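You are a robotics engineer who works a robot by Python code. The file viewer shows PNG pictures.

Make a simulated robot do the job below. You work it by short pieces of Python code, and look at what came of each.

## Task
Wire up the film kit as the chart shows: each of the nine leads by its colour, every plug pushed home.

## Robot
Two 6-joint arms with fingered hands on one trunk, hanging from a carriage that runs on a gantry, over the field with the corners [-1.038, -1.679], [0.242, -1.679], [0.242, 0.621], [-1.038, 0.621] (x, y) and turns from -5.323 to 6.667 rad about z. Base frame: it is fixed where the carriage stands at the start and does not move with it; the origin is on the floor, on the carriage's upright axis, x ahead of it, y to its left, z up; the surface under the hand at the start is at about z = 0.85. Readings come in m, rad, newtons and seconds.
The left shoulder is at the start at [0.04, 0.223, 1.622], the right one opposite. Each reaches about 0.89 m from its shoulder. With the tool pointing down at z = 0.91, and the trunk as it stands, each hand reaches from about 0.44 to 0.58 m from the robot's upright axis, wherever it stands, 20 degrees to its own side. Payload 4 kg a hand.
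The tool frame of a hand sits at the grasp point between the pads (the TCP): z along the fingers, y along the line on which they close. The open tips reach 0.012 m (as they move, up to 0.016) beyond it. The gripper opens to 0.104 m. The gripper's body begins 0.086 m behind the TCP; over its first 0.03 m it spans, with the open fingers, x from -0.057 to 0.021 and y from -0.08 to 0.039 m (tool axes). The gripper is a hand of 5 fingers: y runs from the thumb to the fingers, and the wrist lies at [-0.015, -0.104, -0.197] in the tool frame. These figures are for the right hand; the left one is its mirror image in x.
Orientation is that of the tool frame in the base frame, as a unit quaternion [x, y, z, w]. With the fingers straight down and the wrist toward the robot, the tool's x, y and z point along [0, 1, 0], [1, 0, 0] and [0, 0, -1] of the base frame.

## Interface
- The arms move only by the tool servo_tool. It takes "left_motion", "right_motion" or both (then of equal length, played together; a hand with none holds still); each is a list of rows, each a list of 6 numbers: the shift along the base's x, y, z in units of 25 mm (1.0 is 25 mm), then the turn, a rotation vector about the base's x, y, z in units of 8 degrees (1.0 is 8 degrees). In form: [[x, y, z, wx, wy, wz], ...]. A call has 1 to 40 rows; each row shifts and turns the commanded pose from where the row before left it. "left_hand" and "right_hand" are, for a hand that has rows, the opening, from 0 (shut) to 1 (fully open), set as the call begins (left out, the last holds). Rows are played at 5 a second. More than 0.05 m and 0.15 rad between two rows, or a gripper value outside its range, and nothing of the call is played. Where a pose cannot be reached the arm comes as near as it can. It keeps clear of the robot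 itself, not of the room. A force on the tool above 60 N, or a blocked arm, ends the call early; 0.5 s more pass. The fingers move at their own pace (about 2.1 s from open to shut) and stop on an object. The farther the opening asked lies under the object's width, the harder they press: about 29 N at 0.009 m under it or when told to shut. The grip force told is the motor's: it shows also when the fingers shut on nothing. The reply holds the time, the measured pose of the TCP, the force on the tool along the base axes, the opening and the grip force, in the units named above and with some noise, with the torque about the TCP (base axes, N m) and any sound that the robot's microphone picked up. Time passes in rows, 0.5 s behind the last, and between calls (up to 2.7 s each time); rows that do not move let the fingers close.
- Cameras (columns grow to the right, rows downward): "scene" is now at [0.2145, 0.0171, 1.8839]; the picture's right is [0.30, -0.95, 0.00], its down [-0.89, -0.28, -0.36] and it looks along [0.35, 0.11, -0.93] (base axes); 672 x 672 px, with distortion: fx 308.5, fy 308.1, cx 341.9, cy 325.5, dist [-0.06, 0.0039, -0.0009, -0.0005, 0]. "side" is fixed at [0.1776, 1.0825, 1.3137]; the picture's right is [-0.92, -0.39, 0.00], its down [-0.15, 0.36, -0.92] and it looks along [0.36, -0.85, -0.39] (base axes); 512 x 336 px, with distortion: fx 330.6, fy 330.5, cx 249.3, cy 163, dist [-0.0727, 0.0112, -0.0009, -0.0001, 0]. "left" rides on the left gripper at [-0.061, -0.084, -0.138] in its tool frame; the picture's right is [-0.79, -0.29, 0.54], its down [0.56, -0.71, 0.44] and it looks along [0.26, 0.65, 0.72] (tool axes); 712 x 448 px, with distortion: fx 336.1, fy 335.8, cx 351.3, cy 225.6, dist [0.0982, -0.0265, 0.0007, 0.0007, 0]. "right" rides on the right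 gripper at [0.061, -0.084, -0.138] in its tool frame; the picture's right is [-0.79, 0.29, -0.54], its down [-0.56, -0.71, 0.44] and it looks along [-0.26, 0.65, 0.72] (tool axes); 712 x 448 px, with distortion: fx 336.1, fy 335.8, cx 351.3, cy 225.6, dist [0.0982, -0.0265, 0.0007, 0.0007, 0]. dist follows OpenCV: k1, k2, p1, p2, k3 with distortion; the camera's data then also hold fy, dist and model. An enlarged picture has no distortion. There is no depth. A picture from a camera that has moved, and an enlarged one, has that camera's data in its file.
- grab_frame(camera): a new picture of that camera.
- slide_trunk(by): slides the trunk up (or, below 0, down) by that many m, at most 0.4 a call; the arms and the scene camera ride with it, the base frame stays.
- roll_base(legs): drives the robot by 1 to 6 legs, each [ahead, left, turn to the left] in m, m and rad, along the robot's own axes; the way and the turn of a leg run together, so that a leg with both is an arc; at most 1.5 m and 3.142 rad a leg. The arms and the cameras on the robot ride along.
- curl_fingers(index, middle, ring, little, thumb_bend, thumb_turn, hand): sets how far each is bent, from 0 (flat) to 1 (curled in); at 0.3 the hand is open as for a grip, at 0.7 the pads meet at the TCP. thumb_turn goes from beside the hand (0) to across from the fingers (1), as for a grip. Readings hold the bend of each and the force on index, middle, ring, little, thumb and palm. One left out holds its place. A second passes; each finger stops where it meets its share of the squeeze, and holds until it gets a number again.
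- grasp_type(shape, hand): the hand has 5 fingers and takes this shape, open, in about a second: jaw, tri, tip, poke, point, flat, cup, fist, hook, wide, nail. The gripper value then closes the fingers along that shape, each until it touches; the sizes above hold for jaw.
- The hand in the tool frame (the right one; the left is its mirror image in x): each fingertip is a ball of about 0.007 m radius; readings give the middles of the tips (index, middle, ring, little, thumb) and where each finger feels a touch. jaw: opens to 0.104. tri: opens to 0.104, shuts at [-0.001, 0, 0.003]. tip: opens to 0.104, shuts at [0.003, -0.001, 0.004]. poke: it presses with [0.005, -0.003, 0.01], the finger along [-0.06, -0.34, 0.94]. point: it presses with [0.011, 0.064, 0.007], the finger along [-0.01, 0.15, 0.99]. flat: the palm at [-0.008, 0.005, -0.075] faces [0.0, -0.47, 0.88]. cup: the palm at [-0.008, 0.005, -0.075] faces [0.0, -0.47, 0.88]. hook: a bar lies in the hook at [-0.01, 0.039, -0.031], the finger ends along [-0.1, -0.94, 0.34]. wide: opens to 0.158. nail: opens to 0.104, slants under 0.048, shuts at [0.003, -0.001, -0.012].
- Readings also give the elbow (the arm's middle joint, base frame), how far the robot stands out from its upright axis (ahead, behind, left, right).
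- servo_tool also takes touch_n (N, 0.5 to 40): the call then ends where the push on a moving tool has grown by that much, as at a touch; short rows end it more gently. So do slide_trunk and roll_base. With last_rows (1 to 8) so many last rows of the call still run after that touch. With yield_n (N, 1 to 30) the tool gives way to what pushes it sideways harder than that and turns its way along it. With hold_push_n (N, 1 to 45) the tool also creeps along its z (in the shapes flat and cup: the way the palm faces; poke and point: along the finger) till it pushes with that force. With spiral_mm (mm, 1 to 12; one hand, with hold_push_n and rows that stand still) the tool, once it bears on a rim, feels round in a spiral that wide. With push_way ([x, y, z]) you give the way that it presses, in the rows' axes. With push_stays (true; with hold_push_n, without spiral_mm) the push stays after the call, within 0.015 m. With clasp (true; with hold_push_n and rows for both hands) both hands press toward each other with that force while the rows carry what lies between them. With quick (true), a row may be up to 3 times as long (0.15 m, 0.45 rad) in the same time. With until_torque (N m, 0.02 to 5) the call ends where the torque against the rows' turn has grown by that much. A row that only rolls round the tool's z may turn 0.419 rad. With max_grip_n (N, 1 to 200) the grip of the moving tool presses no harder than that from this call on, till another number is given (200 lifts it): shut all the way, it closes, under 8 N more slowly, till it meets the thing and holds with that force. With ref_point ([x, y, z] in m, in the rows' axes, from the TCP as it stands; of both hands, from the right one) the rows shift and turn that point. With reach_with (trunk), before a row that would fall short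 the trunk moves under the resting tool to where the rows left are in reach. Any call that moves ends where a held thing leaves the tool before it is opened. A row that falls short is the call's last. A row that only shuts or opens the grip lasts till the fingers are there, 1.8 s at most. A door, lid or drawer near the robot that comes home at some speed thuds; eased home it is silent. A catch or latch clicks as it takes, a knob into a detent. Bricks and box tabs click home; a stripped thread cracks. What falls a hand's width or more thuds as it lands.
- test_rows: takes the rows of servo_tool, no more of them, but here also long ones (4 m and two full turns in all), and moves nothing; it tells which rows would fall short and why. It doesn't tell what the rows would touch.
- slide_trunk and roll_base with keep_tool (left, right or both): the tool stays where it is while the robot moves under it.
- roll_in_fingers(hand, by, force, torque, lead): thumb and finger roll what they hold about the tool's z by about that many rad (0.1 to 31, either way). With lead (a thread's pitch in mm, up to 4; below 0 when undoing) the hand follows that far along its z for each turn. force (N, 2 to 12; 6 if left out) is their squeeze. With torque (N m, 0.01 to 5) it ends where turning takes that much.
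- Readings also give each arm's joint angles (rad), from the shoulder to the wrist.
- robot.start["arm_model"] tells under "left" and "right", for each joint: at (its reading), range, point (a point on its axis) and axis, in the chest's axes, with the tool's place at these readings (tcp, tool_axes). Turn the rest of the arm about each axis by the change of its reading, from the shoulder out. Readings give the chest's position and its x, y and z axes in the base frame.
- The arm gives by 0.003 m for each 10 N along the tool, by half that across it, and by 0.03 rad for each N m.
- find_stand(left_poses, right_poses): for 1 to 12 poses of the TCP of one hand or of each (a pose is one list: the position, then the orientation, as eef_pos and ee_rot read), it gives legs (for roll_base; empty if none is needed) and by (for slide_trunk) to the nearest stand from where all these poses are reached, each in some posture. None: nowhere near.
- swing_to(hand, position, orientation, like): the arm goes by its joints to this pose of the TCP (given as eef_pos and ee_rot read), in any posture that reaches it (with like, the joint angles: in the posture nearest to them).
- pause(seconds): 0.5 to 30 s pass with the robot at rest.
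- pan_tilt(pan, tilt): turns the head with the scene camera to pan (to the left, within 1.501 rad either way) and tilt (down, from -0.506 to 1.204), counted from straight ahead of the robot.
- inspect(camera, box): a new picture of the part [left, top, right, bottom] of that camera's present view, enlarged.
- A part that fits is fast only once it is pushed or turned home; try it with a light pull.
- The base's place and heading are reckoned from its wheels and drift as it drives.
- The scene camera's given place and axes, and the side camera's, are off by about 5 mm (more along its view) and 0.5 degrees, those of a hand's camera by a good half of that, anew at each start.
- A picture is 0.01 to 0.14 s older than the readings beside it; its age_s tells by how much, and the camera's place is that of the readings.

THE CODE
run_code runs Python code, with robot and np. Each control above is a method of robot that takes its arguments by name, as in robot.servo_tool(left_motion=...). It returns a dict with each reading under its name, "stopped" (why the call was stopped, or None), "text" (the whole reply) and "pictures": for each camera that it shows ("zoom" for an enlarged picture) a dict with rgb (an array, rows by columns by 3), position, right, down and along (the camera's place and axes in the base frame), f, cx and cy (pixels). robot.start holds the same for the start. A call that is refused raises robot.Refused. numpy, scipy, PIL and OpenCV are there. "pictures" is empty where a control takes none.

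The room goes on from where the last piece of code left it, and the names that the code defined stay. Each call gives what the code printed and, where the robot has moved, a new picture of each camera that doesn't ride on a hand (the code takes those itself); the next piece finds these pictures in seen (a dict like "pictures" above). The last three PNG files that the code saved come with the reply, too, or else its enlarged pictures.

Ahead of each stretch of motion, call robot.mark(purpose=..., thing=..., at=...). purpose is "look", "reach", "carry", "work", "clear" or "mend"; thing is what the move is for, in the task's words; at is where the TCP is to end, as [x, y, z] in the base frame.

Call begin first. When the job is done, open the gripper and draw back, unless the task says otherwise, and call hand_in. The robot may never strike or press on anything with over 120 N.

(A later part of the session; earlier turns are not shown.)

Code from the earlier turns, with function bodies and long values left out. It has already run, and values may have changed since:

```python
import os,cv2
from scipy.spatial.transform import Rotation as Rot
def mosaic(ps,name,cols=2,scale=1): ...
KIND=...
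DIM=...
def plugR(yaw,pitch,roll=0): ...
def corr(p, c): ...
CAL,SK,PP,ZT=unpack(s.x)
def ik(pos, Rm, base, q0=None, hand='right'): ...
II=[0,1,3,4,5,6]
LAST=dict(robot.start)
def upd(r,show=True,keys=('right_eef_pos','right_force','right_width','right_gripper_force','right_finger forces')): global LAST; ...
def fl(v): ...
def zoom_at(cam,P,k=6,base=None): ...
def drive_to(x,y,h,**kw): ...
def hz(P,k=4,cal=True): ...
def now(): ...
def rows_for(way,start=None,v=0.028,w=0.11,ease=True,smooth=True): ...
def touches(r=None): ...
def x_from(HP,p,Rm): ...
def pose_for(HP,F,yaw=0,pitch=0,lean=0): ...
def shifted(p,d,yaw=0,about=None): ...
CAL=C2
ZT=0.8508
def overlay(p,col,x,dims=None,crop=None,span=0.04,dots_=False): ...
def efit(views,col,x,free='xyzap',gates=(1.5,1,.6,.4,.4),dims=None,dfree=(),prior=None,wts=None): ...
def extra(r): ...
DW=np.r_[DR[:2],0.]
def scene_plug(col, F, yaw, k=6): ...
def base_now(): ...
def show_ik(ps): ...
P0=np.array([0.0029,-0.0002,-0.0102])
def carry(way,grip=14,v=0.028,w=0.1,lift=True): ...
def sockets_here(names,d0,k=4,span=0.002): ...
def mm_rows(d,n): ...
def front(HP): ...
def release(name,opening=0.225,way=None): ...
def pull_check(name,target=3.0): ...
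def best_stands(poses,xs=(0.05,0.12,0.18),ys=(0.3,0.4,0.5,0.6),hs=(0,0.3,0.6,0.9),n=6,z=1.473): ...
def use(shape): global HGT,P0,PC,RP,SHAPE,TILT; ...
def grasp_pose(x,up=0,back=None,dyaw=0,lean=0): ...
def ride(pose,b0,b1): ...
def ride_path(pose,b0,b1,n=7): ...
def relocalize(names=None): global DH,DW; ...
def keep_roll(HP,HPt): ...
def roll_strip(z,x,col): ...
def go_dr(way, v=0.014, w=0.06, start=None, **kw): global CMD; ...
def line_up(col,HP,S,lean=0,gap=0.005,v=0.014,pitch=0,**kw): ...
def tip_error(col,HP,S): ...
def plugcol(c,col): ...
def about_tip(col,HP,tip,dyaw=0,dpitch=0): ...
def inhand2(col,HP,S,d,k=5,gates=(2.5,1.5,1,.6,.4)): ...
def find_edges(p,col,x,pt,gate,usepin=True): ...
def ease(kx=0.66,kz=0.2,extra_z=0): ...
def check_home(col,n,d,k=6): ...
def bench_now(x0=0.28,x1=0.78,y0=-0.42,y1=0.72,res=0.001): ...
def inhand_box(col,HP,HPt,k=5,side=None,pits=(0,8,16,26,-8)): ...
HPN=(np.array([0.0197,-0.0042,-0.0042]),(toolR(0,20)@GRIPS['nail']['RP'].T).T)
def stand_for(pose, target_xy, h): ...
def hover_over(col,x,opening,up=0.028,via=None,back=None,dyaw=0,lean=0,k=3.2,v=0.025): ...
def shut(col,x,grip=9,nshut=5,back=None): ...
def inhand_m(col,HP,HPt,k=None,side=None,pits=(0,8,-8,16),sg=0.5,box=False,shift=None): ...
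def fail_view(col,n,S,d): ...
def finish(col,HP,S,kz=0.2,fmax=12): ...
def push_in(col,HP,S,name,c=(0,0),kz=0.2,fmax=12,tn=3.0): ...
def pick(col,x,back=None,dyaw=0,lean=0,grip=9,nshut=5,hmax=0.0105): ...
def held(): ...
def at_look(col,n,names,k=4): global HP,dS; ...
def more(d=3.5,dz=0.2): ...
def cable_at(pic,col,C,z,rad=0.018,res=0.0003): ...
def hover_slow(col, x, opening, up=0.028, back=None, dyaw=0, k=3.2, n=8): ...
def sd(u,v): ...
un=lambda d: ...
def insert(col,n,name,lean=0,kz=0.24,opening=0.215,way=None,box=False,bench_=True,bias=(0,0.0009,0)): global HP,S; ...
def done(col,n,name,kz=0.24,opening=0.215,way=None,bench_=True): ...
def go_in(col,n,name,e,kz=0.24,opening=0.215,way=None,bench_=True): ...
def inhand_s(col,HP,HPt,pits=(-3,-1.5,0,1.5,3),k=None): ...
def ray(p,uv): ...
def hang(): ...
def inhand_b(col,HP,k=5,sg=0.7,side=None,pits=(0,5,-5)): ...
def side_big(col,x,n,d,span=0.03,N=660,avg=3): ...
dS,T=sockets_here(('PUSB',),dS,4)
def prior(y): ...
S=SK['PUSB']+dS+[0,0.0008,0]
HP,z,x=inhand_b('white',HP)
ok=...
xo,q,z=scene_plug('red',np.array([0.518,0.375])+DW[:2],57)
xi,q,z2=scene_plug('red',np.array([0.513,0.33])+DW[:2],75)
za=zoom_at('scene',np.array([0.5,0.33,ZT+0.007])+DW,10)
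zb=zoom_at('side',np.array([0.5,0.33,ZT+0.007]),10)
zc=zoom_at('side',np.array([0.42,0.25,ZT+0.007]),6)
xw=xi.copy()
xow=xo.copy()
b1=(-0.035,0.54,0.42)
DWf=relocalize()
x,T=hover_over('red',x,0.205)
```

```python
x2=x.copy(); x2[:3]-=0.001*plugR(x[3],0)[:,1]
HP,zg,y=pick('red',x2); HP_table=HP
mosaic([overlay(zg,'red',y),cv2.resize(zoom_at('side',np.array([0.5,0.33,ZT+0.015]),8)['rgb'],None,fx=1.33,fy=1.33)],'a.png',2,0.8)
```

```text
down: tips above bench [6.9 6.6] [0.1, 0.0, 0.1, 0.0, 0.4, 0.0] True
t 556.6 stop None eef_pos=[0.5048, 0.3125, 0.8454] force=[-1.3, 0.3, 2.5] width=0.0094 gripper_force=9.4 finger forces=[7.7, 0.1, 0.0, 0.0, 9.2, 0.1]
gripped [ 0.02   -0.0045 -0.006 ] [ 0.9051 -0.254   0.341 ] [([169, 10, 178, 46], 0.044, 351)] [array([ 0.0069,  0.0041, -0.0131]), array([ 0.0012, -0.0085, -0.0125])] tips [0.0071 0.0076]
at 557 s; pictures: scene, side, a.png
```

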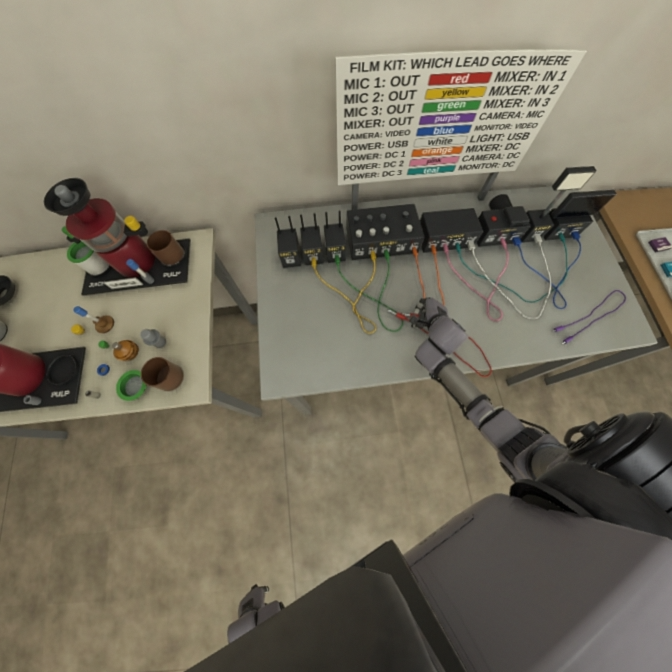

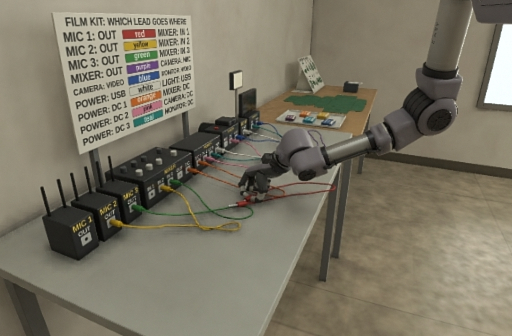

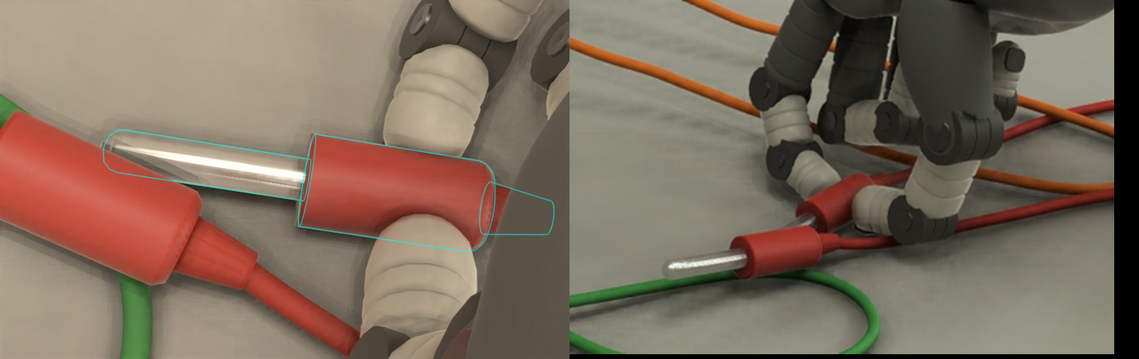

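```python
b0=base_now(); b1=(0.135,0.605,0.42)
pre=ride(pose_for(HP,SK['IN1']+DW-[0.085,0,-0.035],yaw=30),b1,b0); print(pre[0],now()[0]); show_ik([pre]); print(ik(*pose_for(HP,SK['IN1']+DW),b1+(1.473,)))
robot.mark(purpose='carry',thing='first red plug to MIXER IN 1',at=fl(pose_for(HP,SK['IN1']+DW)[0]))
p,Rm=now(); Rz=lambda a:Rot.from_euler('z',a,degrees=True).as_matrix()
rows=mm_rows([1.5,-0.5,3],1)+mm_rows([3,-1,6],1)
st=(p+[0.0045,-0.0015,0.009],Rm)
rows+=rows_for([(p+[0.008,0.012,0.035],Rz(-5)@Rm),pre],start=st,v=0.02,w=0.09)
t=robot.test_rows(right_motion=rows)['text']; assert t.startswith('every row'),t
r=upd(robot.servo_tool(right_motion=rows,right_hand=0.0,max_grip_n=14)); print(held())
drive_to(*b1); print(held()); DWf=relocalize(); dS=DWf(SK['IN1'][1])
look=pose_for(HP,SK['IN1']+dS-[0.07,0,-0.022])
r=carry([look],lift=False,v=0.02); print(held())
HP,z,x=inhand_s('red',HP,HP_table,pits=(-3,-1.5,0,1.5,3,5,8)); dS,T=sockets_here(('IN1',),dS,4)
mosaic([overlay(z,'red',x,crop=408,span=0.04),robot.grab_frame(camera='right')['pictures']['right']['rgb'][20:428,100:508],np.vstack(T)],'a.png',3,0.9); bench_now(y0=-0.1,y1=0.75,res=0.0008)
```

```text
[0.4569 0.3776 0.9131] [0.5058 0.3138 0.8451]
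[-0.16 -0.09  0.    1.59 -0.79 -1.27  2.  ] 0.0
(array([ 0.3006, -0.0494,  0.    ,  0.9364, -0.7216, -1.478 ,  2.5508]), 3.349545863565776e-10)
t 559.7 stop None eef_pos=[0.4569, 0.3769, 0.9119] force=[-0.1, 0.8, 0.1] width=0.0067 gripper_force=14.3 finger forces=[12.2, 0.0, 0.0, 0.0, 11.8, 0.0]
True
t 561.6 stop None eef_pos=[0.6293, 0.4417, 0.9122] force=[-0.2, -0.5, -0.1] width=0.0067 robot x, y, heading=[0.134, 0.6005, 0.417]
True
drift [-1.5  1.4  0. ] heading 0.0005 n 4
t 563.4 stop None eef_pos=[0.6466, 0.4577, 0.8998] force=[0.4, -0.2, 0.3] width=0.0067 gripper_force=14.1 finger forces=[12.4, 0.0, 0.0, 0.1, 11.7, 0.0]
True
[(96, 0, [-2.2, -2.9]), (101, 11, [-1.3, -1.4]), (108, 28, [-0.6, 0.1]), (100, 24, [0.3, 1.6]), (99, 24, [1.3, 3.1]), (95, 23, [2.4, 5.1]), (90, 26, [3.1, 8.1])]
sockets at [-2.9 -1.7 -1. ] [0.978] -> [-3.1 -1.4 -0.3]
at 563 s; pictures: scene, side, a.png, top.png
```

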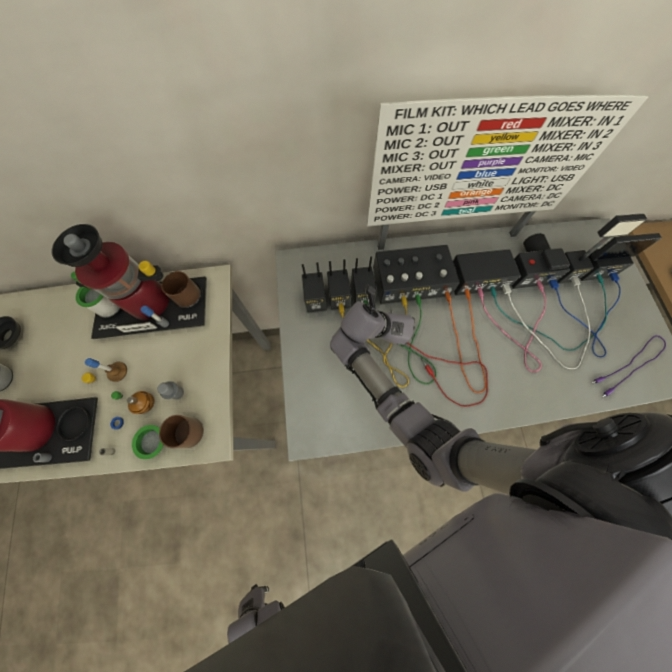

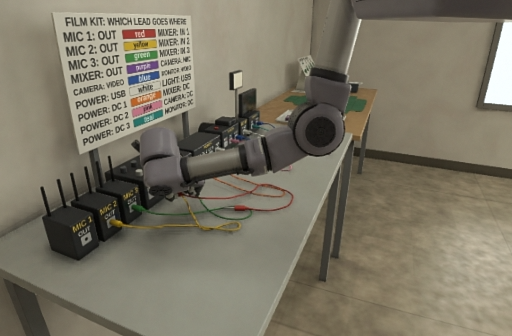

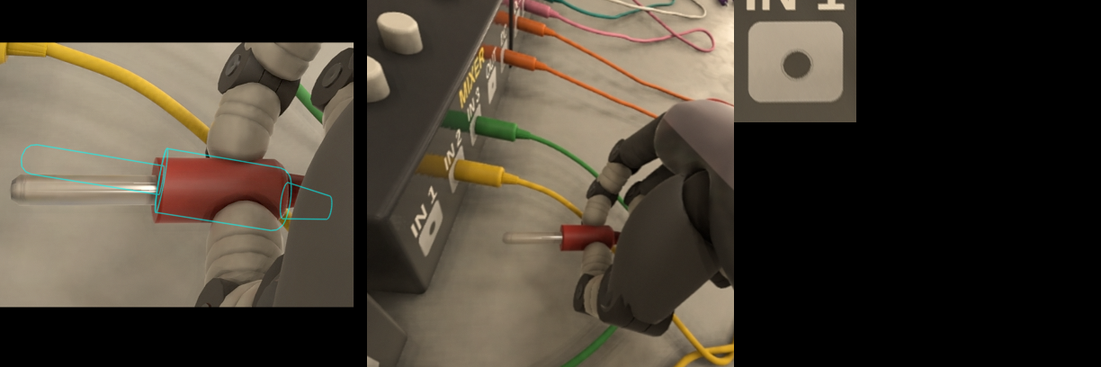

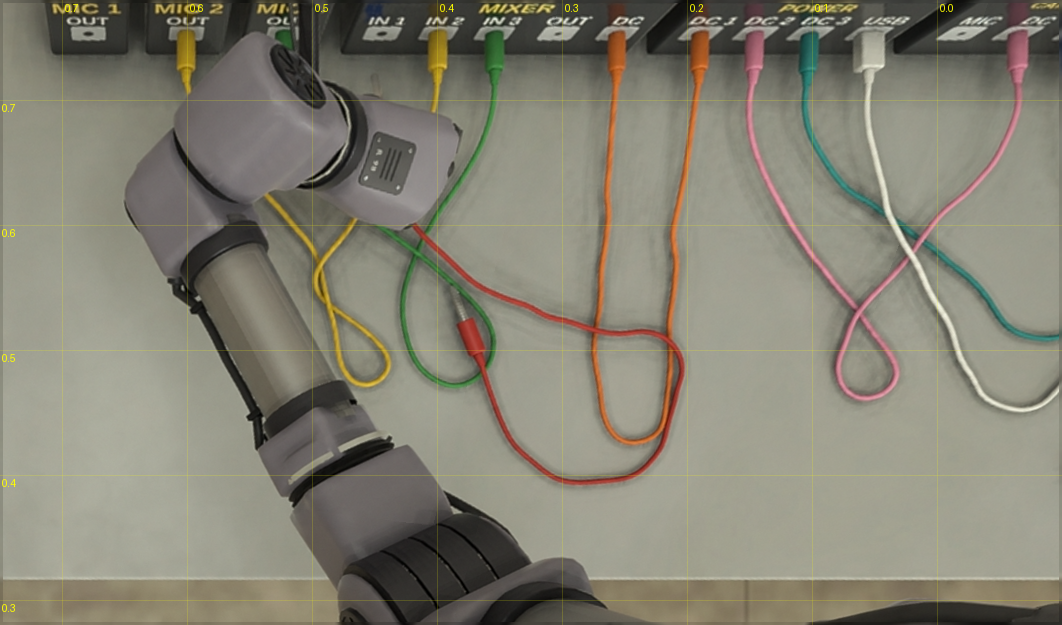

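```python
p,Rm=now(); x0=x_from(HP,p,Rm); z=hz(x0[:3]+0.003*plugR(*x0[3:])[:,0],3.8)
back=(HP[0]-P0)@HP[1][:,0]; C=p+Rm@P0; v=C-z['position']; v/=np.linalg.norm(v)
def prior(y):
    u=plugR(*y[3:])[:,0]; e=y[:3]-C; e-=u*(e@u); return np.array([e@v*1000/0.5])
res=[]
for pt in (-16,-12,-8,-5,-2,1,4,8):
    yw=8.3+0.53*pt; R=plugR(np.radians(yw),np.radians(pt)); y0=np.r_[C+R[:,0]*(back+0.001),np.radians(yw),np.radians(pt),0]
    y,q=efit([z],'red',y0,free='xyza',gates=(3.5,2.5,1.5,1.2,1,.6,.4),prior=prior); u=plugR(*y[3:])[:,0]; e=y[:3]-C
    print(pt,np.degrees(y[3:5]).round(1),q,'off',(Rm.T@(e-u*(e@u))*1000).round(1),round(e@u*1000,1)); res.append((q[0][2],y))
yb=max(res,key=lambda a:a[0])[1]
zd=shifted(corr(zoom_at('side',x0[:3]-dS,6),CAL['side']),dS)
mosaic([overlay(z,'red',yb,crop=600,span=0.04),overlay(zd,'red',yb,crop=600,span=0.05)],'a.png',2); print(touches())
```

```text
-16 [  1. -16.] [([161, 21, 193, 0], 0.071, 270)] off [ 0.3 -0.2 -0.5] 17.2
-12 [  3.2 -12. ] [([158, 21, 201, 0], 0.053, 324)] off [ 0.3 -0.1 -0.5] 17.5
-8 [ 5.3 -8. ] [([150, 22, 215, 0], 0.033, 348)] off [ 0.3 -0.2 -0.7] 17.9
-5 [ 6.8 -5. ] [([154, 21, 215, 15], 0.036, 369)] off [ 0.2 -0.  -0.4] 17.7
-2 [ 8.4 -2. ] [([158, 19, 213, 44], 0.056, 381)] off [ 0.2  0.1 -0.3] 17.3
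1 [9.9 1. ] [([156, 17, 212, 20], 0.059, 348)] off [ 0.1  0.2 -0.2] 17.3
4 [11.5  4. ] [([152, 19, 210, 45], 0.074, 334)] off [0.1 0.4 0.3] 17.5
8 [13.8  8. ] [([149, 18, 203, 7], 0.088, 240)] off [0.2 0.4 0.2] 17.2
[array([ 0.0047,  0.0038, -0.0123]), array([-0.0001, -0.009 , -0.0118])]
at 563 s; pictures: a.png
```

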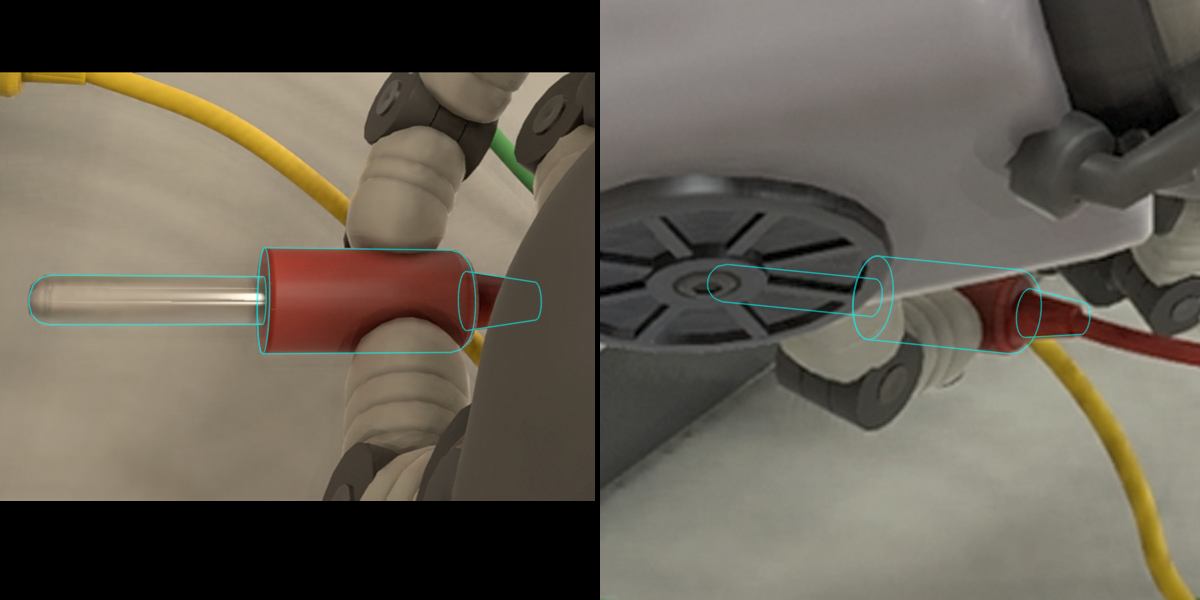

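```python
HP=keep_roll((Rm.T@(yb[:3]-p),Rm.T@plugR(*yb[3:])),HP_table)
S=SK['IN1']+dS+[0,0.0009,0]
r=line_up('red',HP,S,lean=2,gap=0.005); print(r['right_force'],r['right_finger forces'])
HP,z,x=inhand_s('red',HP,HP_table,pits=(-4,-2,0,2,4)); e,yw,pt=tip_error('red',HP,S); fail_view('red','IN1',S,dS)
```

```text
[-0.2, -0.2, -0.2] [12.4, 0.1, 0.0, 0.0, 11.8, 0.0]
[(325, 0, [-2.0, -4.1]), (358, 41, [-0.9, -2.1]), (352, 43, [0.3, -0.1]), (338, 47, [1.4, 1.9]), (339, 45, [2.5, 3.9])]
tip-S [-5.4 -1.  -2.1] yaw,pitch -1.0 -2.0 reading-cmd [0.9 1.5 1.2]
at 565 s; pictures: scene, side, a.png
```

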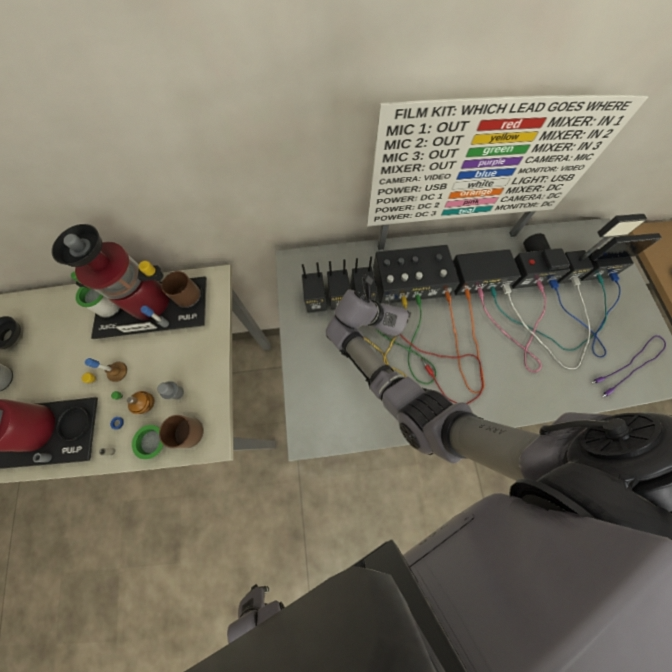

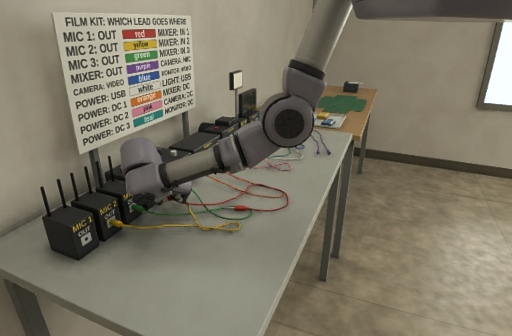

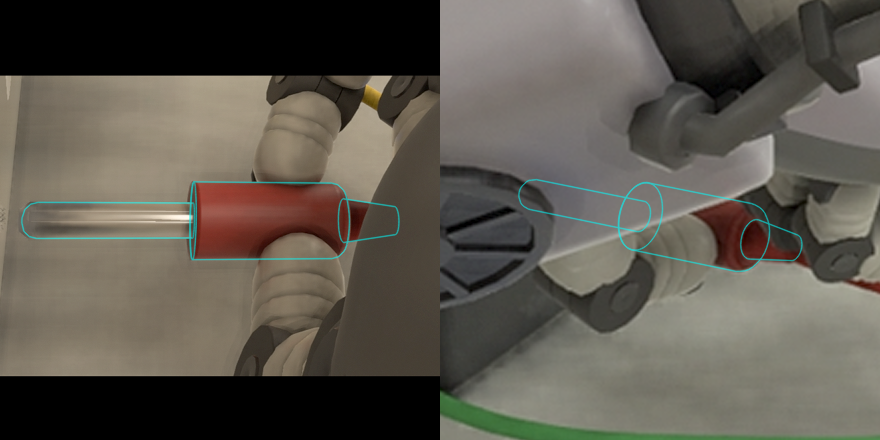

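```python
ok=go_in('red','IN1','MIXER IN 1',np.array([0,-0.0002,-0.0008]),opening=0.215); print(ok)
```

```text
slid: front-S [-19.5   0.3  -0.6] depth 10.5 force [0.0, -0.1, -0.4] grip 13.8 True []
pressed: front-S [ 2.3  0.6 -0.3] force [-12.2, -0.6, -2.0] grip 14.2 False ['heard: snap']
eased [-0.9, -0.9, -0.6] []
t 577.0 stop None eef_pos=[0.665, 0.4534, 0.9363] force=[1.2, 0.0, 1.3] width=0.0226 gripper_force=0.1 finger forces=[0.0, 0.0, 0.0, 0.0, 0.0, 0.1]
[]
home: front-S [0.3 0.8 0.3] [-1.5 -2.8] [([227, 53, 0, 0], 0.048, 238)]
True
at 577 s; pictures: scene, side, a.png, top.png
```

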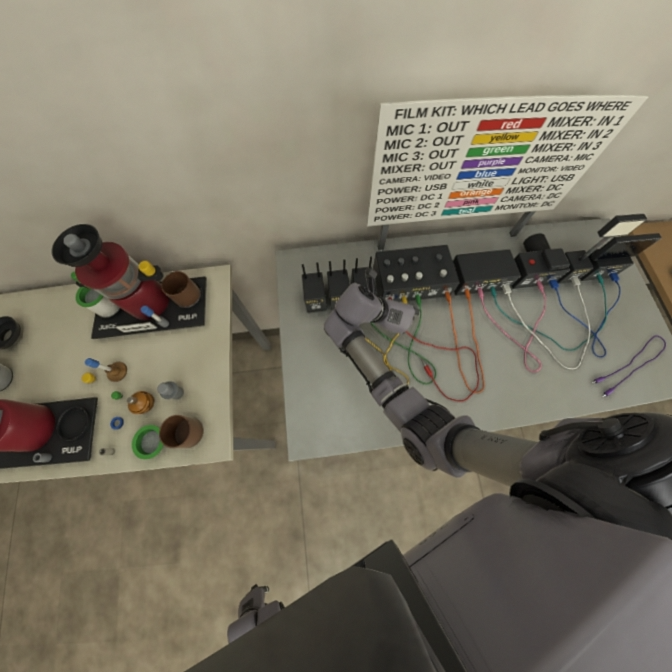

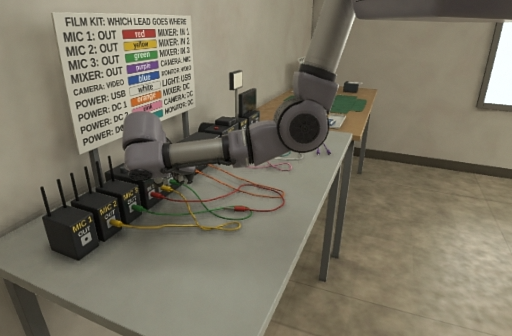

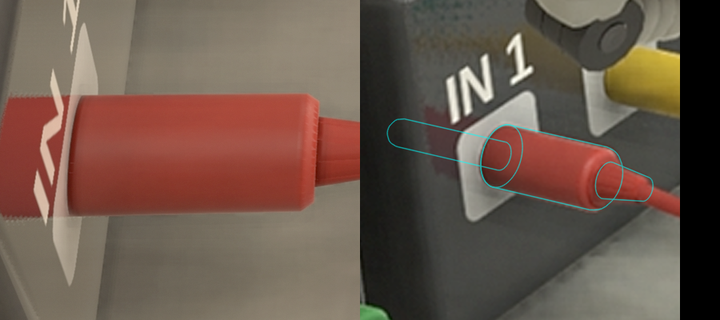

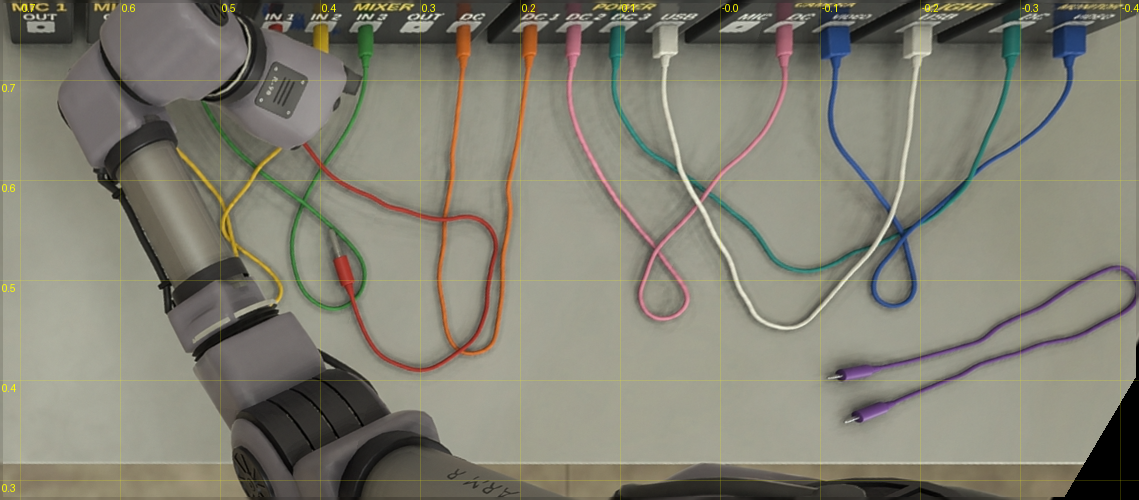

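```python
xo,q,z=scene_plug('red',np.array([0.524,0.381])+DW[:2],17); print(xo,np.degrees(xo[3]),q)
xw=xo.copy(); xw[:3]-=DWf(xo[1]); zs=corr(zoom_at('side',xw[:3],6),CAL['side']); zc=shifted(z,-DWf(xo[1]))
y,q=efit([zs,zc],'red',xw,gates=(3,2,1.5,1,.8)); print(y[:3],(y[2]-ZT)*1000,np.degrees(y[3:]),q)
za=zoom_at('scene',xo[:3]-[0.01,0,0],12)
mosaic([za['rgb'][100:572,100:572],overlay(zs,'red',y,crop=472,span=0.06),overlay(zc,'red',y,crop=472,span=0.06)],'a.png',3,0.9)
best_stands([pose_for(HPN,SK['MIC1']-[0.075,0,-0.02]),pose_for(HPN,SK['MIC1']+[0.01,0,0])],xs=(0.05,0.09,0.13,0.17),ys=(0.56,0.59,0.612),hs=(0.7,0.8,0.9,1.0,1.1),n=8)
```

```text
[0.5195 0.3842 0.8578 0.3083 0.     0.    ] 17.66402406138698 [([138, 35, 127, 0], 0.133, 134)]
[0.5211 0.3827 0.8573] 6.469491577358322 [17.1481 -1.3209  0.    ] [([132, 34, 115, 0], 0.104, 167), ([138, 35, 127, 0], 0.129, 140)]
(0.15, 0.17, 0.612, 0.8, [[0.1, -0.2, 1.2, -0.8, -1.8, 2.8], [0.3, -0.1, 0.9, -0.6, -1.7, 2.8]])
(0.15, 0.17, 0.612, 0.7, [[0.2, -0.3, 1.1, -0.8, -1.7, 2.8], [0.4, -0.2, 0.7, -0.7, -1.6, 2.9]])
(0.14, 0.17, 0.612, 0.9, [[0.1, -0.1, 1.3, -0.7, -1.9, 2.8], [0.3, 0.0, 1.0, -0.5, -1.8, 2.9]])
(0.14, 0.13, 0.612, 0.9, [[0.1, -0.1, 1.2, -0.6, -1.9, 2.8], [0.4, 0.1, 0.9, -0.5, -1.7, 2.9]])
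(0.14, 0.13, 0.612, 0.8, [[0.2, -0.2, 1.1, -0.7, -1.8, 2.8], [0.5, -0.0, 0.7, -0.6, -1.6, 2.9]])
(0.14, 0.09, 0.612, 0.9, [[0.2, -0.0, 1.1, -0.5, -1.8, 2.8], [0.5, 0.1, 0.7, -0.4, -1.6, 2.9]])
(0.14, 0.05, 0.612, 1.0, [[0.2, 0.1, 1.1, -0.4, -1.8, 2.9], [0.5, 0.2, 0.6, -0.3, -1.5, 2.9]])
(0.12, 0.17, 0.59, 0.8, [[0.2, -0.2, 1.1, -0.8, -1.8, 2.8], [0.4, -0.1, 0.8, -0.6, -1.7, 2.9]])
at 577 s; pictures: a.png
```

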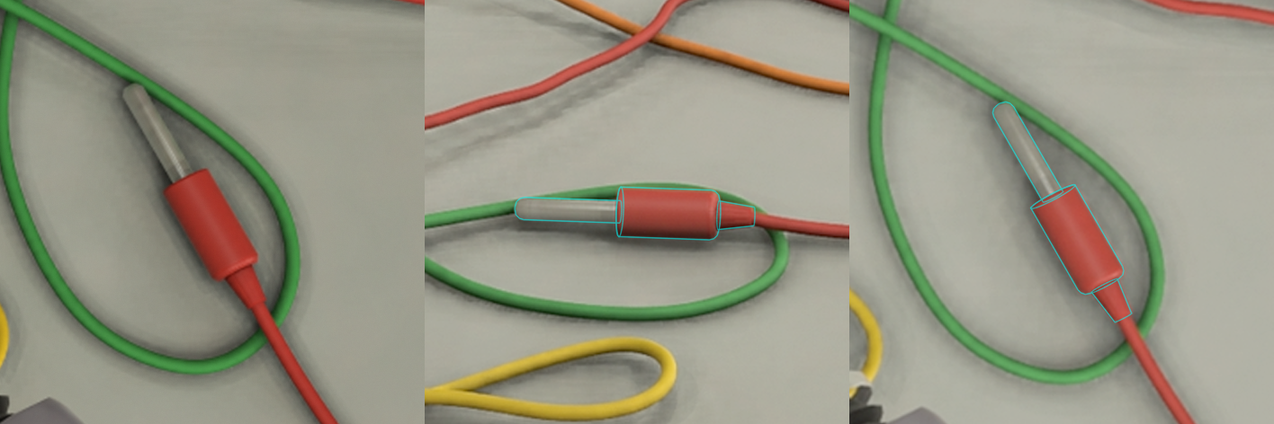

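```python
xw=y.copy(); xw[2]=ZT+0.00696; xw[4:]=0
for b in [(0.13,0.612,0.8),(0.17,0.612,0.75),(0.2,0.612,0.75),(0.17,0.612,0.9)]:
    for ln in (-8,0,8):
        print(b,ln,[ik(*pose_for(HPN,SK['MIC1']+d_,yaw=-5,lean=ln),b+(1.473,))[0][II].round(2).tolist() for d_ in ([-0.07,0,0.02],[0.008,0,0])])
best_stands([grasp_pose(xw),grasp_pose(xw,0.05)],xs=(-0.08,-0.04,0.0,0.04),ys=(0.45,0.52,0.6),hs=(0.3,0.45,0.6,0.75),n=8)
print(LAST['stands out'],LAST['left_eef_pos'],LAST['left_elbow'],base_now())
```

```text
(0.13, 0.612, 0.8) -8 [[0.2, -0.12, 1.23, -0.55, -1.79, 2.86], [0.4, -0.0, 0.88, -0.44, -1.64, 2.89]]
(0.13, 0.612, 0.8) 0 [[0.27, -0.14, 1.07, -0.63, -1.83, 2.89], [0.51, -0.02, 0.65, -0.53, -1.64, 2.94]]
(0.13, 0.612, 0.8) 8 [[0.35, -0.15, 0.88, -0.7, -1.86, 2.93], [0.63, -0.04, 0.37, -0.6, -1.62, 3.0]]
(0.17, 0.612, 0.75) -8 [[0.14, -0.23, 1.28, -0.67, -1.77, 2.84], [0.34, -0.1, 0.97, -0.53, -1.67, 2.88]]
(0.17, 0.612, 0.75) 0 [[0.21, -0.24, 1.12, -0.74, -1.82, 2.88], [0.43, -0.11, 0.77, -0.61, -1.69, 2.93]]
(0.17, 0.612, 0.75) 8 [[0.29, -0.24, 0.94, -0.8, -1.87, 2.93], [0.54, -0.13, 0.51, -0.67, -1.69, 3.0]]
(0.2, 0.612, 0.75) -8 [[0.08, -0.29, 1.33, -0.73, -1.77, 2.85], [0.26, -0.14, 1.07, -0.57, -1.69, 2.88]]
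(0.2, 0.612, 0.75) 0 [[0.14, -0.29, 1.19, -0.8, -1.83, 2.88], [0.34, -0.16, 0.89, -0.65, -1.73, 2.93]]
(0.2, 0.612, 0.75) 8 [[0.22, -0.29, 1.02, -0.85, -1.88, 2.93], [0.45, -0.17, 0.66, -0.71, -1.75, 2.99]]
(0.17, 0.612, 0.9) -8 [[0.05, -0.11, 1.43, -0.52, -1.85, 2.92], [0.21, 0.03, 1.16, -0.38, -1.75, 2.93]]
(0.17, 0.612, 0.9) 0 [[0.12, -0.12, 1.28, -0.6, -1.91, 2.92], [0.29, 0.01, 0.99, -0.47, -1.79, 2.94]]
(0.17, 0.612, 0.9) 8 [[0.19, -0.13, 1.12, -0.67, -1.95, 2.94], [0.39, -0.01, 0.78, -0.55, -1.8, 2.98]]
(0.7, -0.04, 0.6, 0.3, [[0.1, -0.0, 1.1, -0.8, -1.2, 2.3], [0.1, -0.0, 1.3, -0.7, -1.3, 2.1]])
(0.69, 0.0, 0.6, 0.3, [[-0.0, -0.0, 1.2, -0.8, -1.2, 2.2], [-0.0, -0.1, 1.4, -0.8, -1.3, 2.1]])
(0.65, -0.08, 0.6, 0.45, [[0.1, 0.1, 1.1, -0.6, -1.2, 2.3], [0.1, 0.1, 1.3, -0.6, -1.4, 2.2]])
(0.63, -0.04, 0.6, 0.45, [[-0.0, 0.1, 1.2, -0.6, -1.2, 2.3], [-0.1, 0.1, 1.4, -0.6, -1.4, 2.2]])
(0.62, 0.04, 0.6, 0.3, [[-0.1, -0.1, 1.3, -0.8, -1.2, 2.2], [-0.2, -0.1, 1.5, -0.8, -1.3, 2.1]])
(0.62, 0.0, 0.6, 0.45, [[-0.1, 0.1, 1.3, -0.7, -1.3, 2.3], [-0.2, 0.1, 1.5, -0.6, -1.4, 2.2]])
(0.61, -0.04, 0.52, 0.45, [[0.1, -0.1, 1.1, -0.8, -1.3, 2.4], [0.0, -0.1, 1.3, -0.8, -1.4, 2.2]])
(0.59, 0.0, 0.52, 0.45, [[-0.0, -0.1, 1.2, -0.8, -1.3, 2.4], [-0.1, -0.1, 1.4, -0.8, -1.4, 2.2]])
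[0.512, 0.157, 0.455, 0.395] [-0.1005, 0.9183, 0.6433] [-0.0623, 0.8144, 1.1579] (0.1343, 0.6007, 0.417, 1.4725)
at 577 s; pictures: none, as the robot has not moved
```

```python
b1=(-0.01,0.59,0.40)
robot.mark(purpose='reach',thing='second red plug',at=fl(grasp_pose(xw)[0]))
drive_to(*b1); DWf=relocalize()
x=xw.copy(); x[:3]+=DWf(xw[1])
x,T=hover_over('red',x,0.205); mosaic([T[0],T[1]['rgb']],'a.png',2,0.8)
```

```text
t 578.8 stop None eef_pos=[0.5242, 0.4365, 0.9369] force=[-0.6, -1.3, 1.5] width=0.0226 robot x, y, heading=[-0.0047, 0.5941, 0.399]
drift [-2.1  1.1  0. ] heading 0.0006 n 3
hover fit [-1.3 -0.4  0. ] 18.1 [([157, 21, 213, 20], 0.041, 349)] width 0.0217
at 581 s; pictures: scene, side, a.png
```

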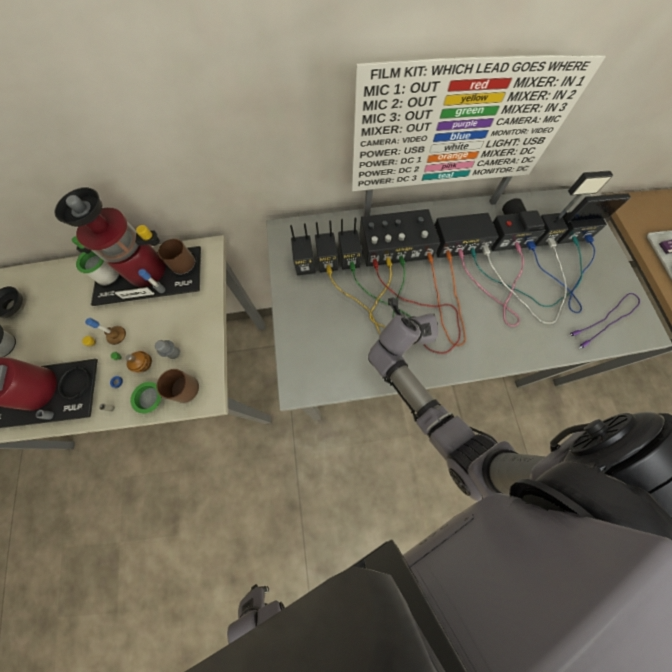

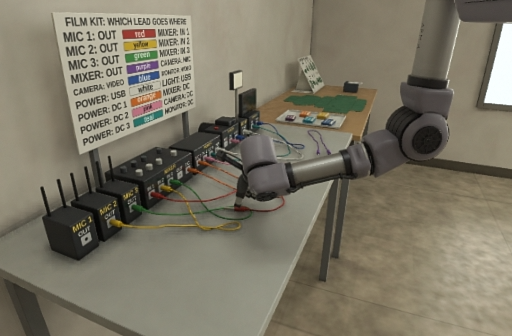

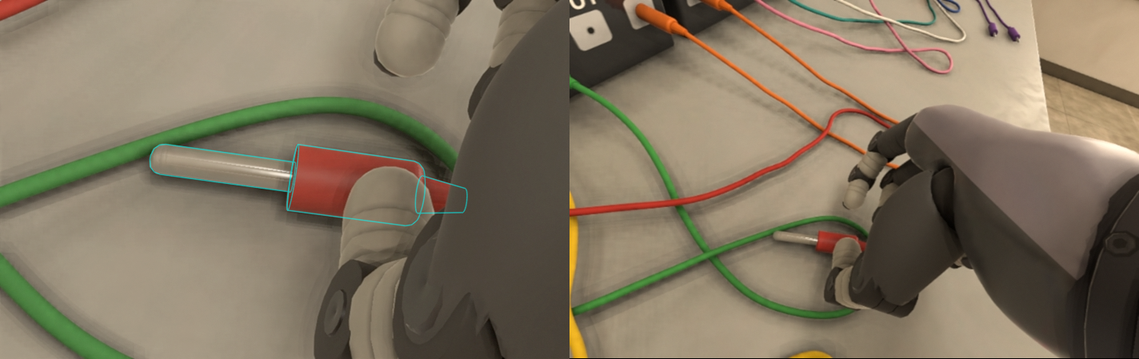

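```python
x2=x.copy(); x2[:3]+=0.003*plugR(x[3],0)[:,1]
HP,zg,y=pick('red',x2,back=0.018); HP_table=HP
mosaic([overlay(zg,'red',y),cv2.resize(zoom_at('side',np.array([0.51,0.38,ZT+0.015]),8)['rgb'],None,fx=1.33,fy=1.33)],'a.png',2,0.8)
```

```text
down: tips above bench [8.1 8.1] [0.1, 0.1, 0.0, 0.0, 0.1, 0.0] True
t 586.1 stop None eef_pos=[0.5014, 0.3772, 0.847] force=[-1.0, 0.0, 3.6] width=0.0084 gripper_force=8.8 finger forces=[8.3, 0.0, 0.1, 0.0, 8.7, 0.0]
gripped [ 0.0188 -0.0049 -0.0058] [ 0.9012 -0.2691  0.3398] [([140, 6, 209, 44], 0.025, 331)] [array([ 0.0047,  0.0041, -0.0093]), array([ 0.0014, -0.0083, -0.0111])] tips [0.0073 0.0085]
at 586 s; pictures: scene, side, a.png
```

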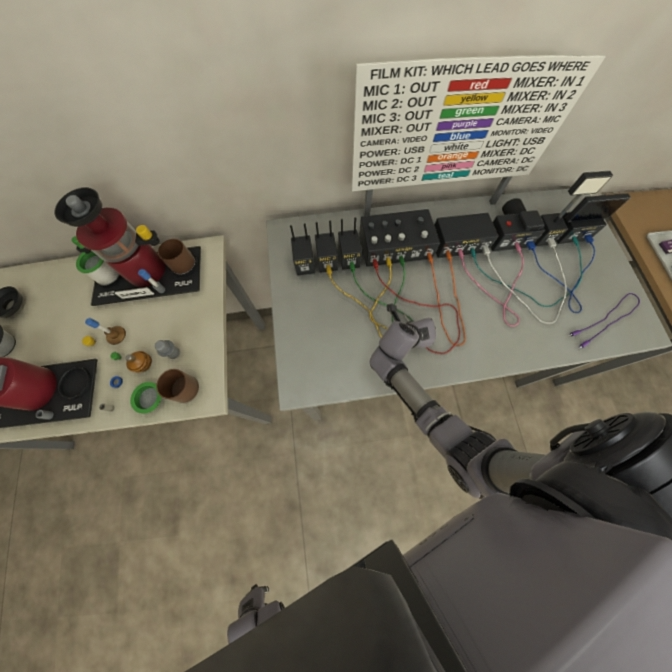

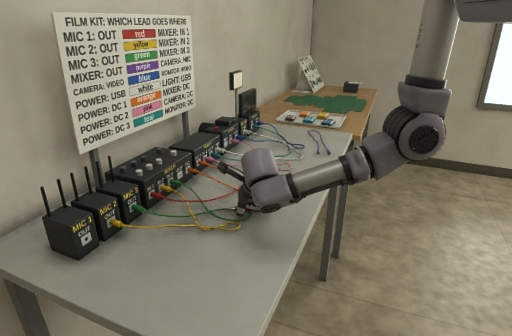

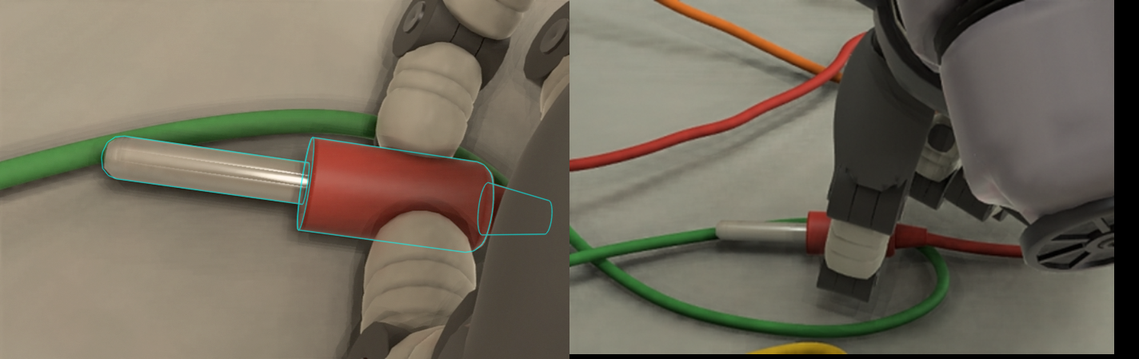

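```python
b0=base_now(); b1=(0.13,0.608,0.8)
pre=ride(pose_for(HP,SK['MIC1']+DW-[0.085,0.0,-0.05],yaw=35,lean=-3),b1,b0); print(pre[0],now()[0]); show_ik([pre]); print(ride_path(pre,b0,b1).round(3).T)
robot.mark(purpose='carry',thing='second red plug to MIC 1 OUT',at=fl(pose_for(HP,SK['MIC1']+DW)[0]))
p,Rm=now(); r=carry([(p+[0,0.003,0.045],Rm),pre],v=0.022); print(held())
mosaic([robot.grab_frame(camera='right')['pictures']['right']['rgb'],cv2.resize(zoom_at('side',np.array([0.51,0.42,ZT+0.04]),4)['rgb'],None,fx=1.33,fy=1.33)],'a.png',2,0.8)
```

```text
[0.4828 0.4549 0.9286] [0.5018 0.3778 0.8457]
[-0.04 -0.18  0.    1.54 -0.83 -1.52  2.21] 0.0
[[ 0.483  0.514  0.543  0.569  0.593  0.615  0.634]
 [ 0.455  0.486  0.52   0.555  0.592  0.63   0.67 ]
 [-0.005  0.018  0.04   0.063  0.086  0.108  0.13 ]]
t 588.5 stop None eef_pos=[0.4816, 0.4559, 0.9266] force=[0.1, -0.6, -0.3] width=0.0064 gripper_force=13.9 finger forces=[12.0, 0.0, 0.0, 0.0, 11.5, 0.0]
True
at 589 s; pictures: scene, side, a.png
```

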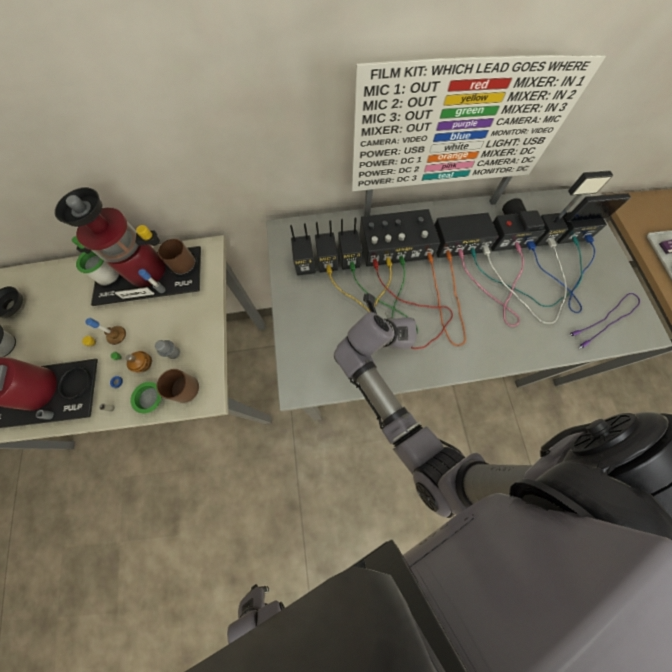

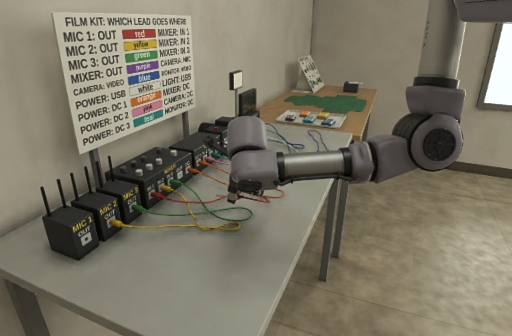

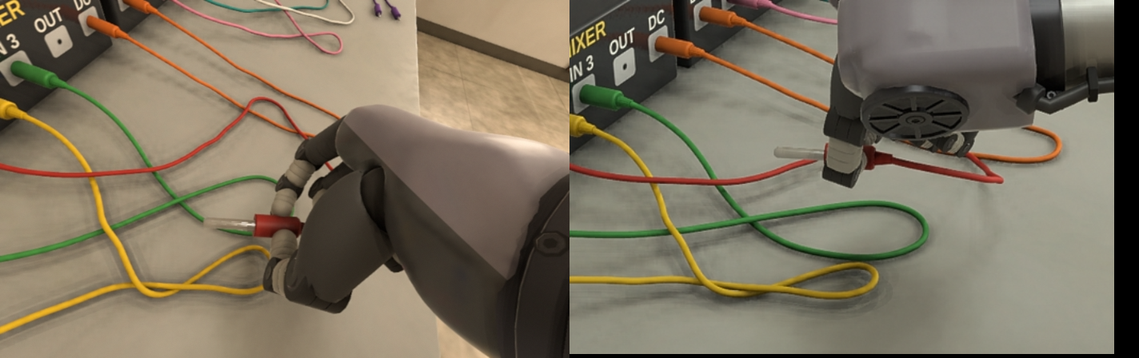

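```python
drive_to(*b1); print(held())
try: DWf=relocalize()
except Exception as ex: print('reloc',ex)
dS=DWf(SK['MIC1'][1]); print(dS)
if np.abs(dS[:2]-[-0.002,0.001]).max()>0.005: dS=np.array([-0.0025,0.001,0])
look=pose_for(HP,SK['MIC1']+dS-[0.07,0,-0.02],lean=-6); show_ik([look])
r=carry([look],lift=False,v=0.02); print(held())
def inhand_w(col,HP,HPt,pits=(-6,-4,-2,0,2,4,7),dyaws=(0,4,8,-4)):
    # first the turn seen in the picture, then the pitch by a scan
    p,Rm=now(); x0=x_from(HP,p,Rm); d=DIM[KIND[col]]; z=hz(x0[:3]+(d['pl']-0.024)/2*plugR(*x0[3:])[:,0],5 if d['pl']<.02 else 3.8)
    back=(HP[0]-P0)@HP[1][:,0]; C=p+Rm@P0; v=C-z['position']; v/=np.linalg.norm(v)
    def prior(y):
        u=plugR(*y[3:])[:,0]; e=y[:3]-C; e-=u*(e@u); return np.array([e@v*1000/0.5])
    res=[]
    for dy in dyaws:
        y0=x0.copy(); y0[3]+=np.radians(dy); y0[:3]=C+plugR(*y0[3:])[:,0]*back+Rm@[0.0002,0.0005,-0.0002]
        y,q=efit([z],col,y0,free='xyza',gates=(3,2.5,1.5,1,.6,.4),prior=prior); res.append((q[0][2],y))
    y1=max(res,key=lambda a:a[0])[1]; back=(y1[:3]-C)@plugR(*y1[3:])[:,0]; res=[]
    for pit in pits:
        y0=y1.copy(); y0[3]+=np.radians(0.53*pit); y0[4]+=np.radians(pit); y0[:3]=C+plugR(*y0[3:])[:,0]*back+Rm@[0.0002,0.0005,-0.0002]
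        y,q=efit([z],col,y0,free='xyza',gates=(2.5,1.5,1.2,1,.6,.4),prior=prior); res.append((q[0][2],y,q))
    print([(b[0],b[2][0][0][-1],np.degrees(b[1][3:5]).round(1).tolist()) for b in res])
    _,y,q=max(res,key=lambda a:a[0])
    return keep_roll((Rm.T@(y[:3]-p),Rm.T@plugR(*y[3:])),HPt),z,y
HP,z,x=inhand_w('red',HP,HP_table); dS,T=sockets_here(('MIC1',),dS,4)
mosaic([overlay(z,'red',x,crop=408,span=0.04),robot.grab_frame(camera='right')['pictures']['right']['rgb'][20:428,100:508],np.vstack(T)],'a.png',3,0.9)
```

```text
t 590.3 stop None eef_pos=[0.6304, 0.6616, 0.9284] force=[-0.2, -0.6, -0.8] width=0.0065 robot x, y, heading=[0.1306, 0.607, 0.794]
True
drift [-0.7  2.8  0. ] heading 0.0004 n 3
[-0.0008  0.0028  0.    ]
[ 0.21 -0.14  0.    1.19 -0.61 -1.77  2.81] 0.0
t 593.1 stop None eef_pos=[0.6458, 0.6822, 0.8995] force=[-0.4, -0.5, 0.3] width=0.0065 gripper_force=14.1 finger forces=[13.1, 0.1, 0.1, 0.0, 12.4, 0.0]
True
[(336, 0, [0.6, -5.9]), (337, 0, [1.4, -3.9]), (333, 42, [2.2, -1.9]), (366, 45, [3.0, 0.1]), (294, 15, [3.8, 2.1]), (284, 47, [4.6, 4.1]), (199, 14, [5.9, 7.1])]
sockets at [-3.2  0.8 -0.1] [0.995] -> [-3.2  0.9  0.1]
at 593 s; pictures: scene, side, a.png
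```

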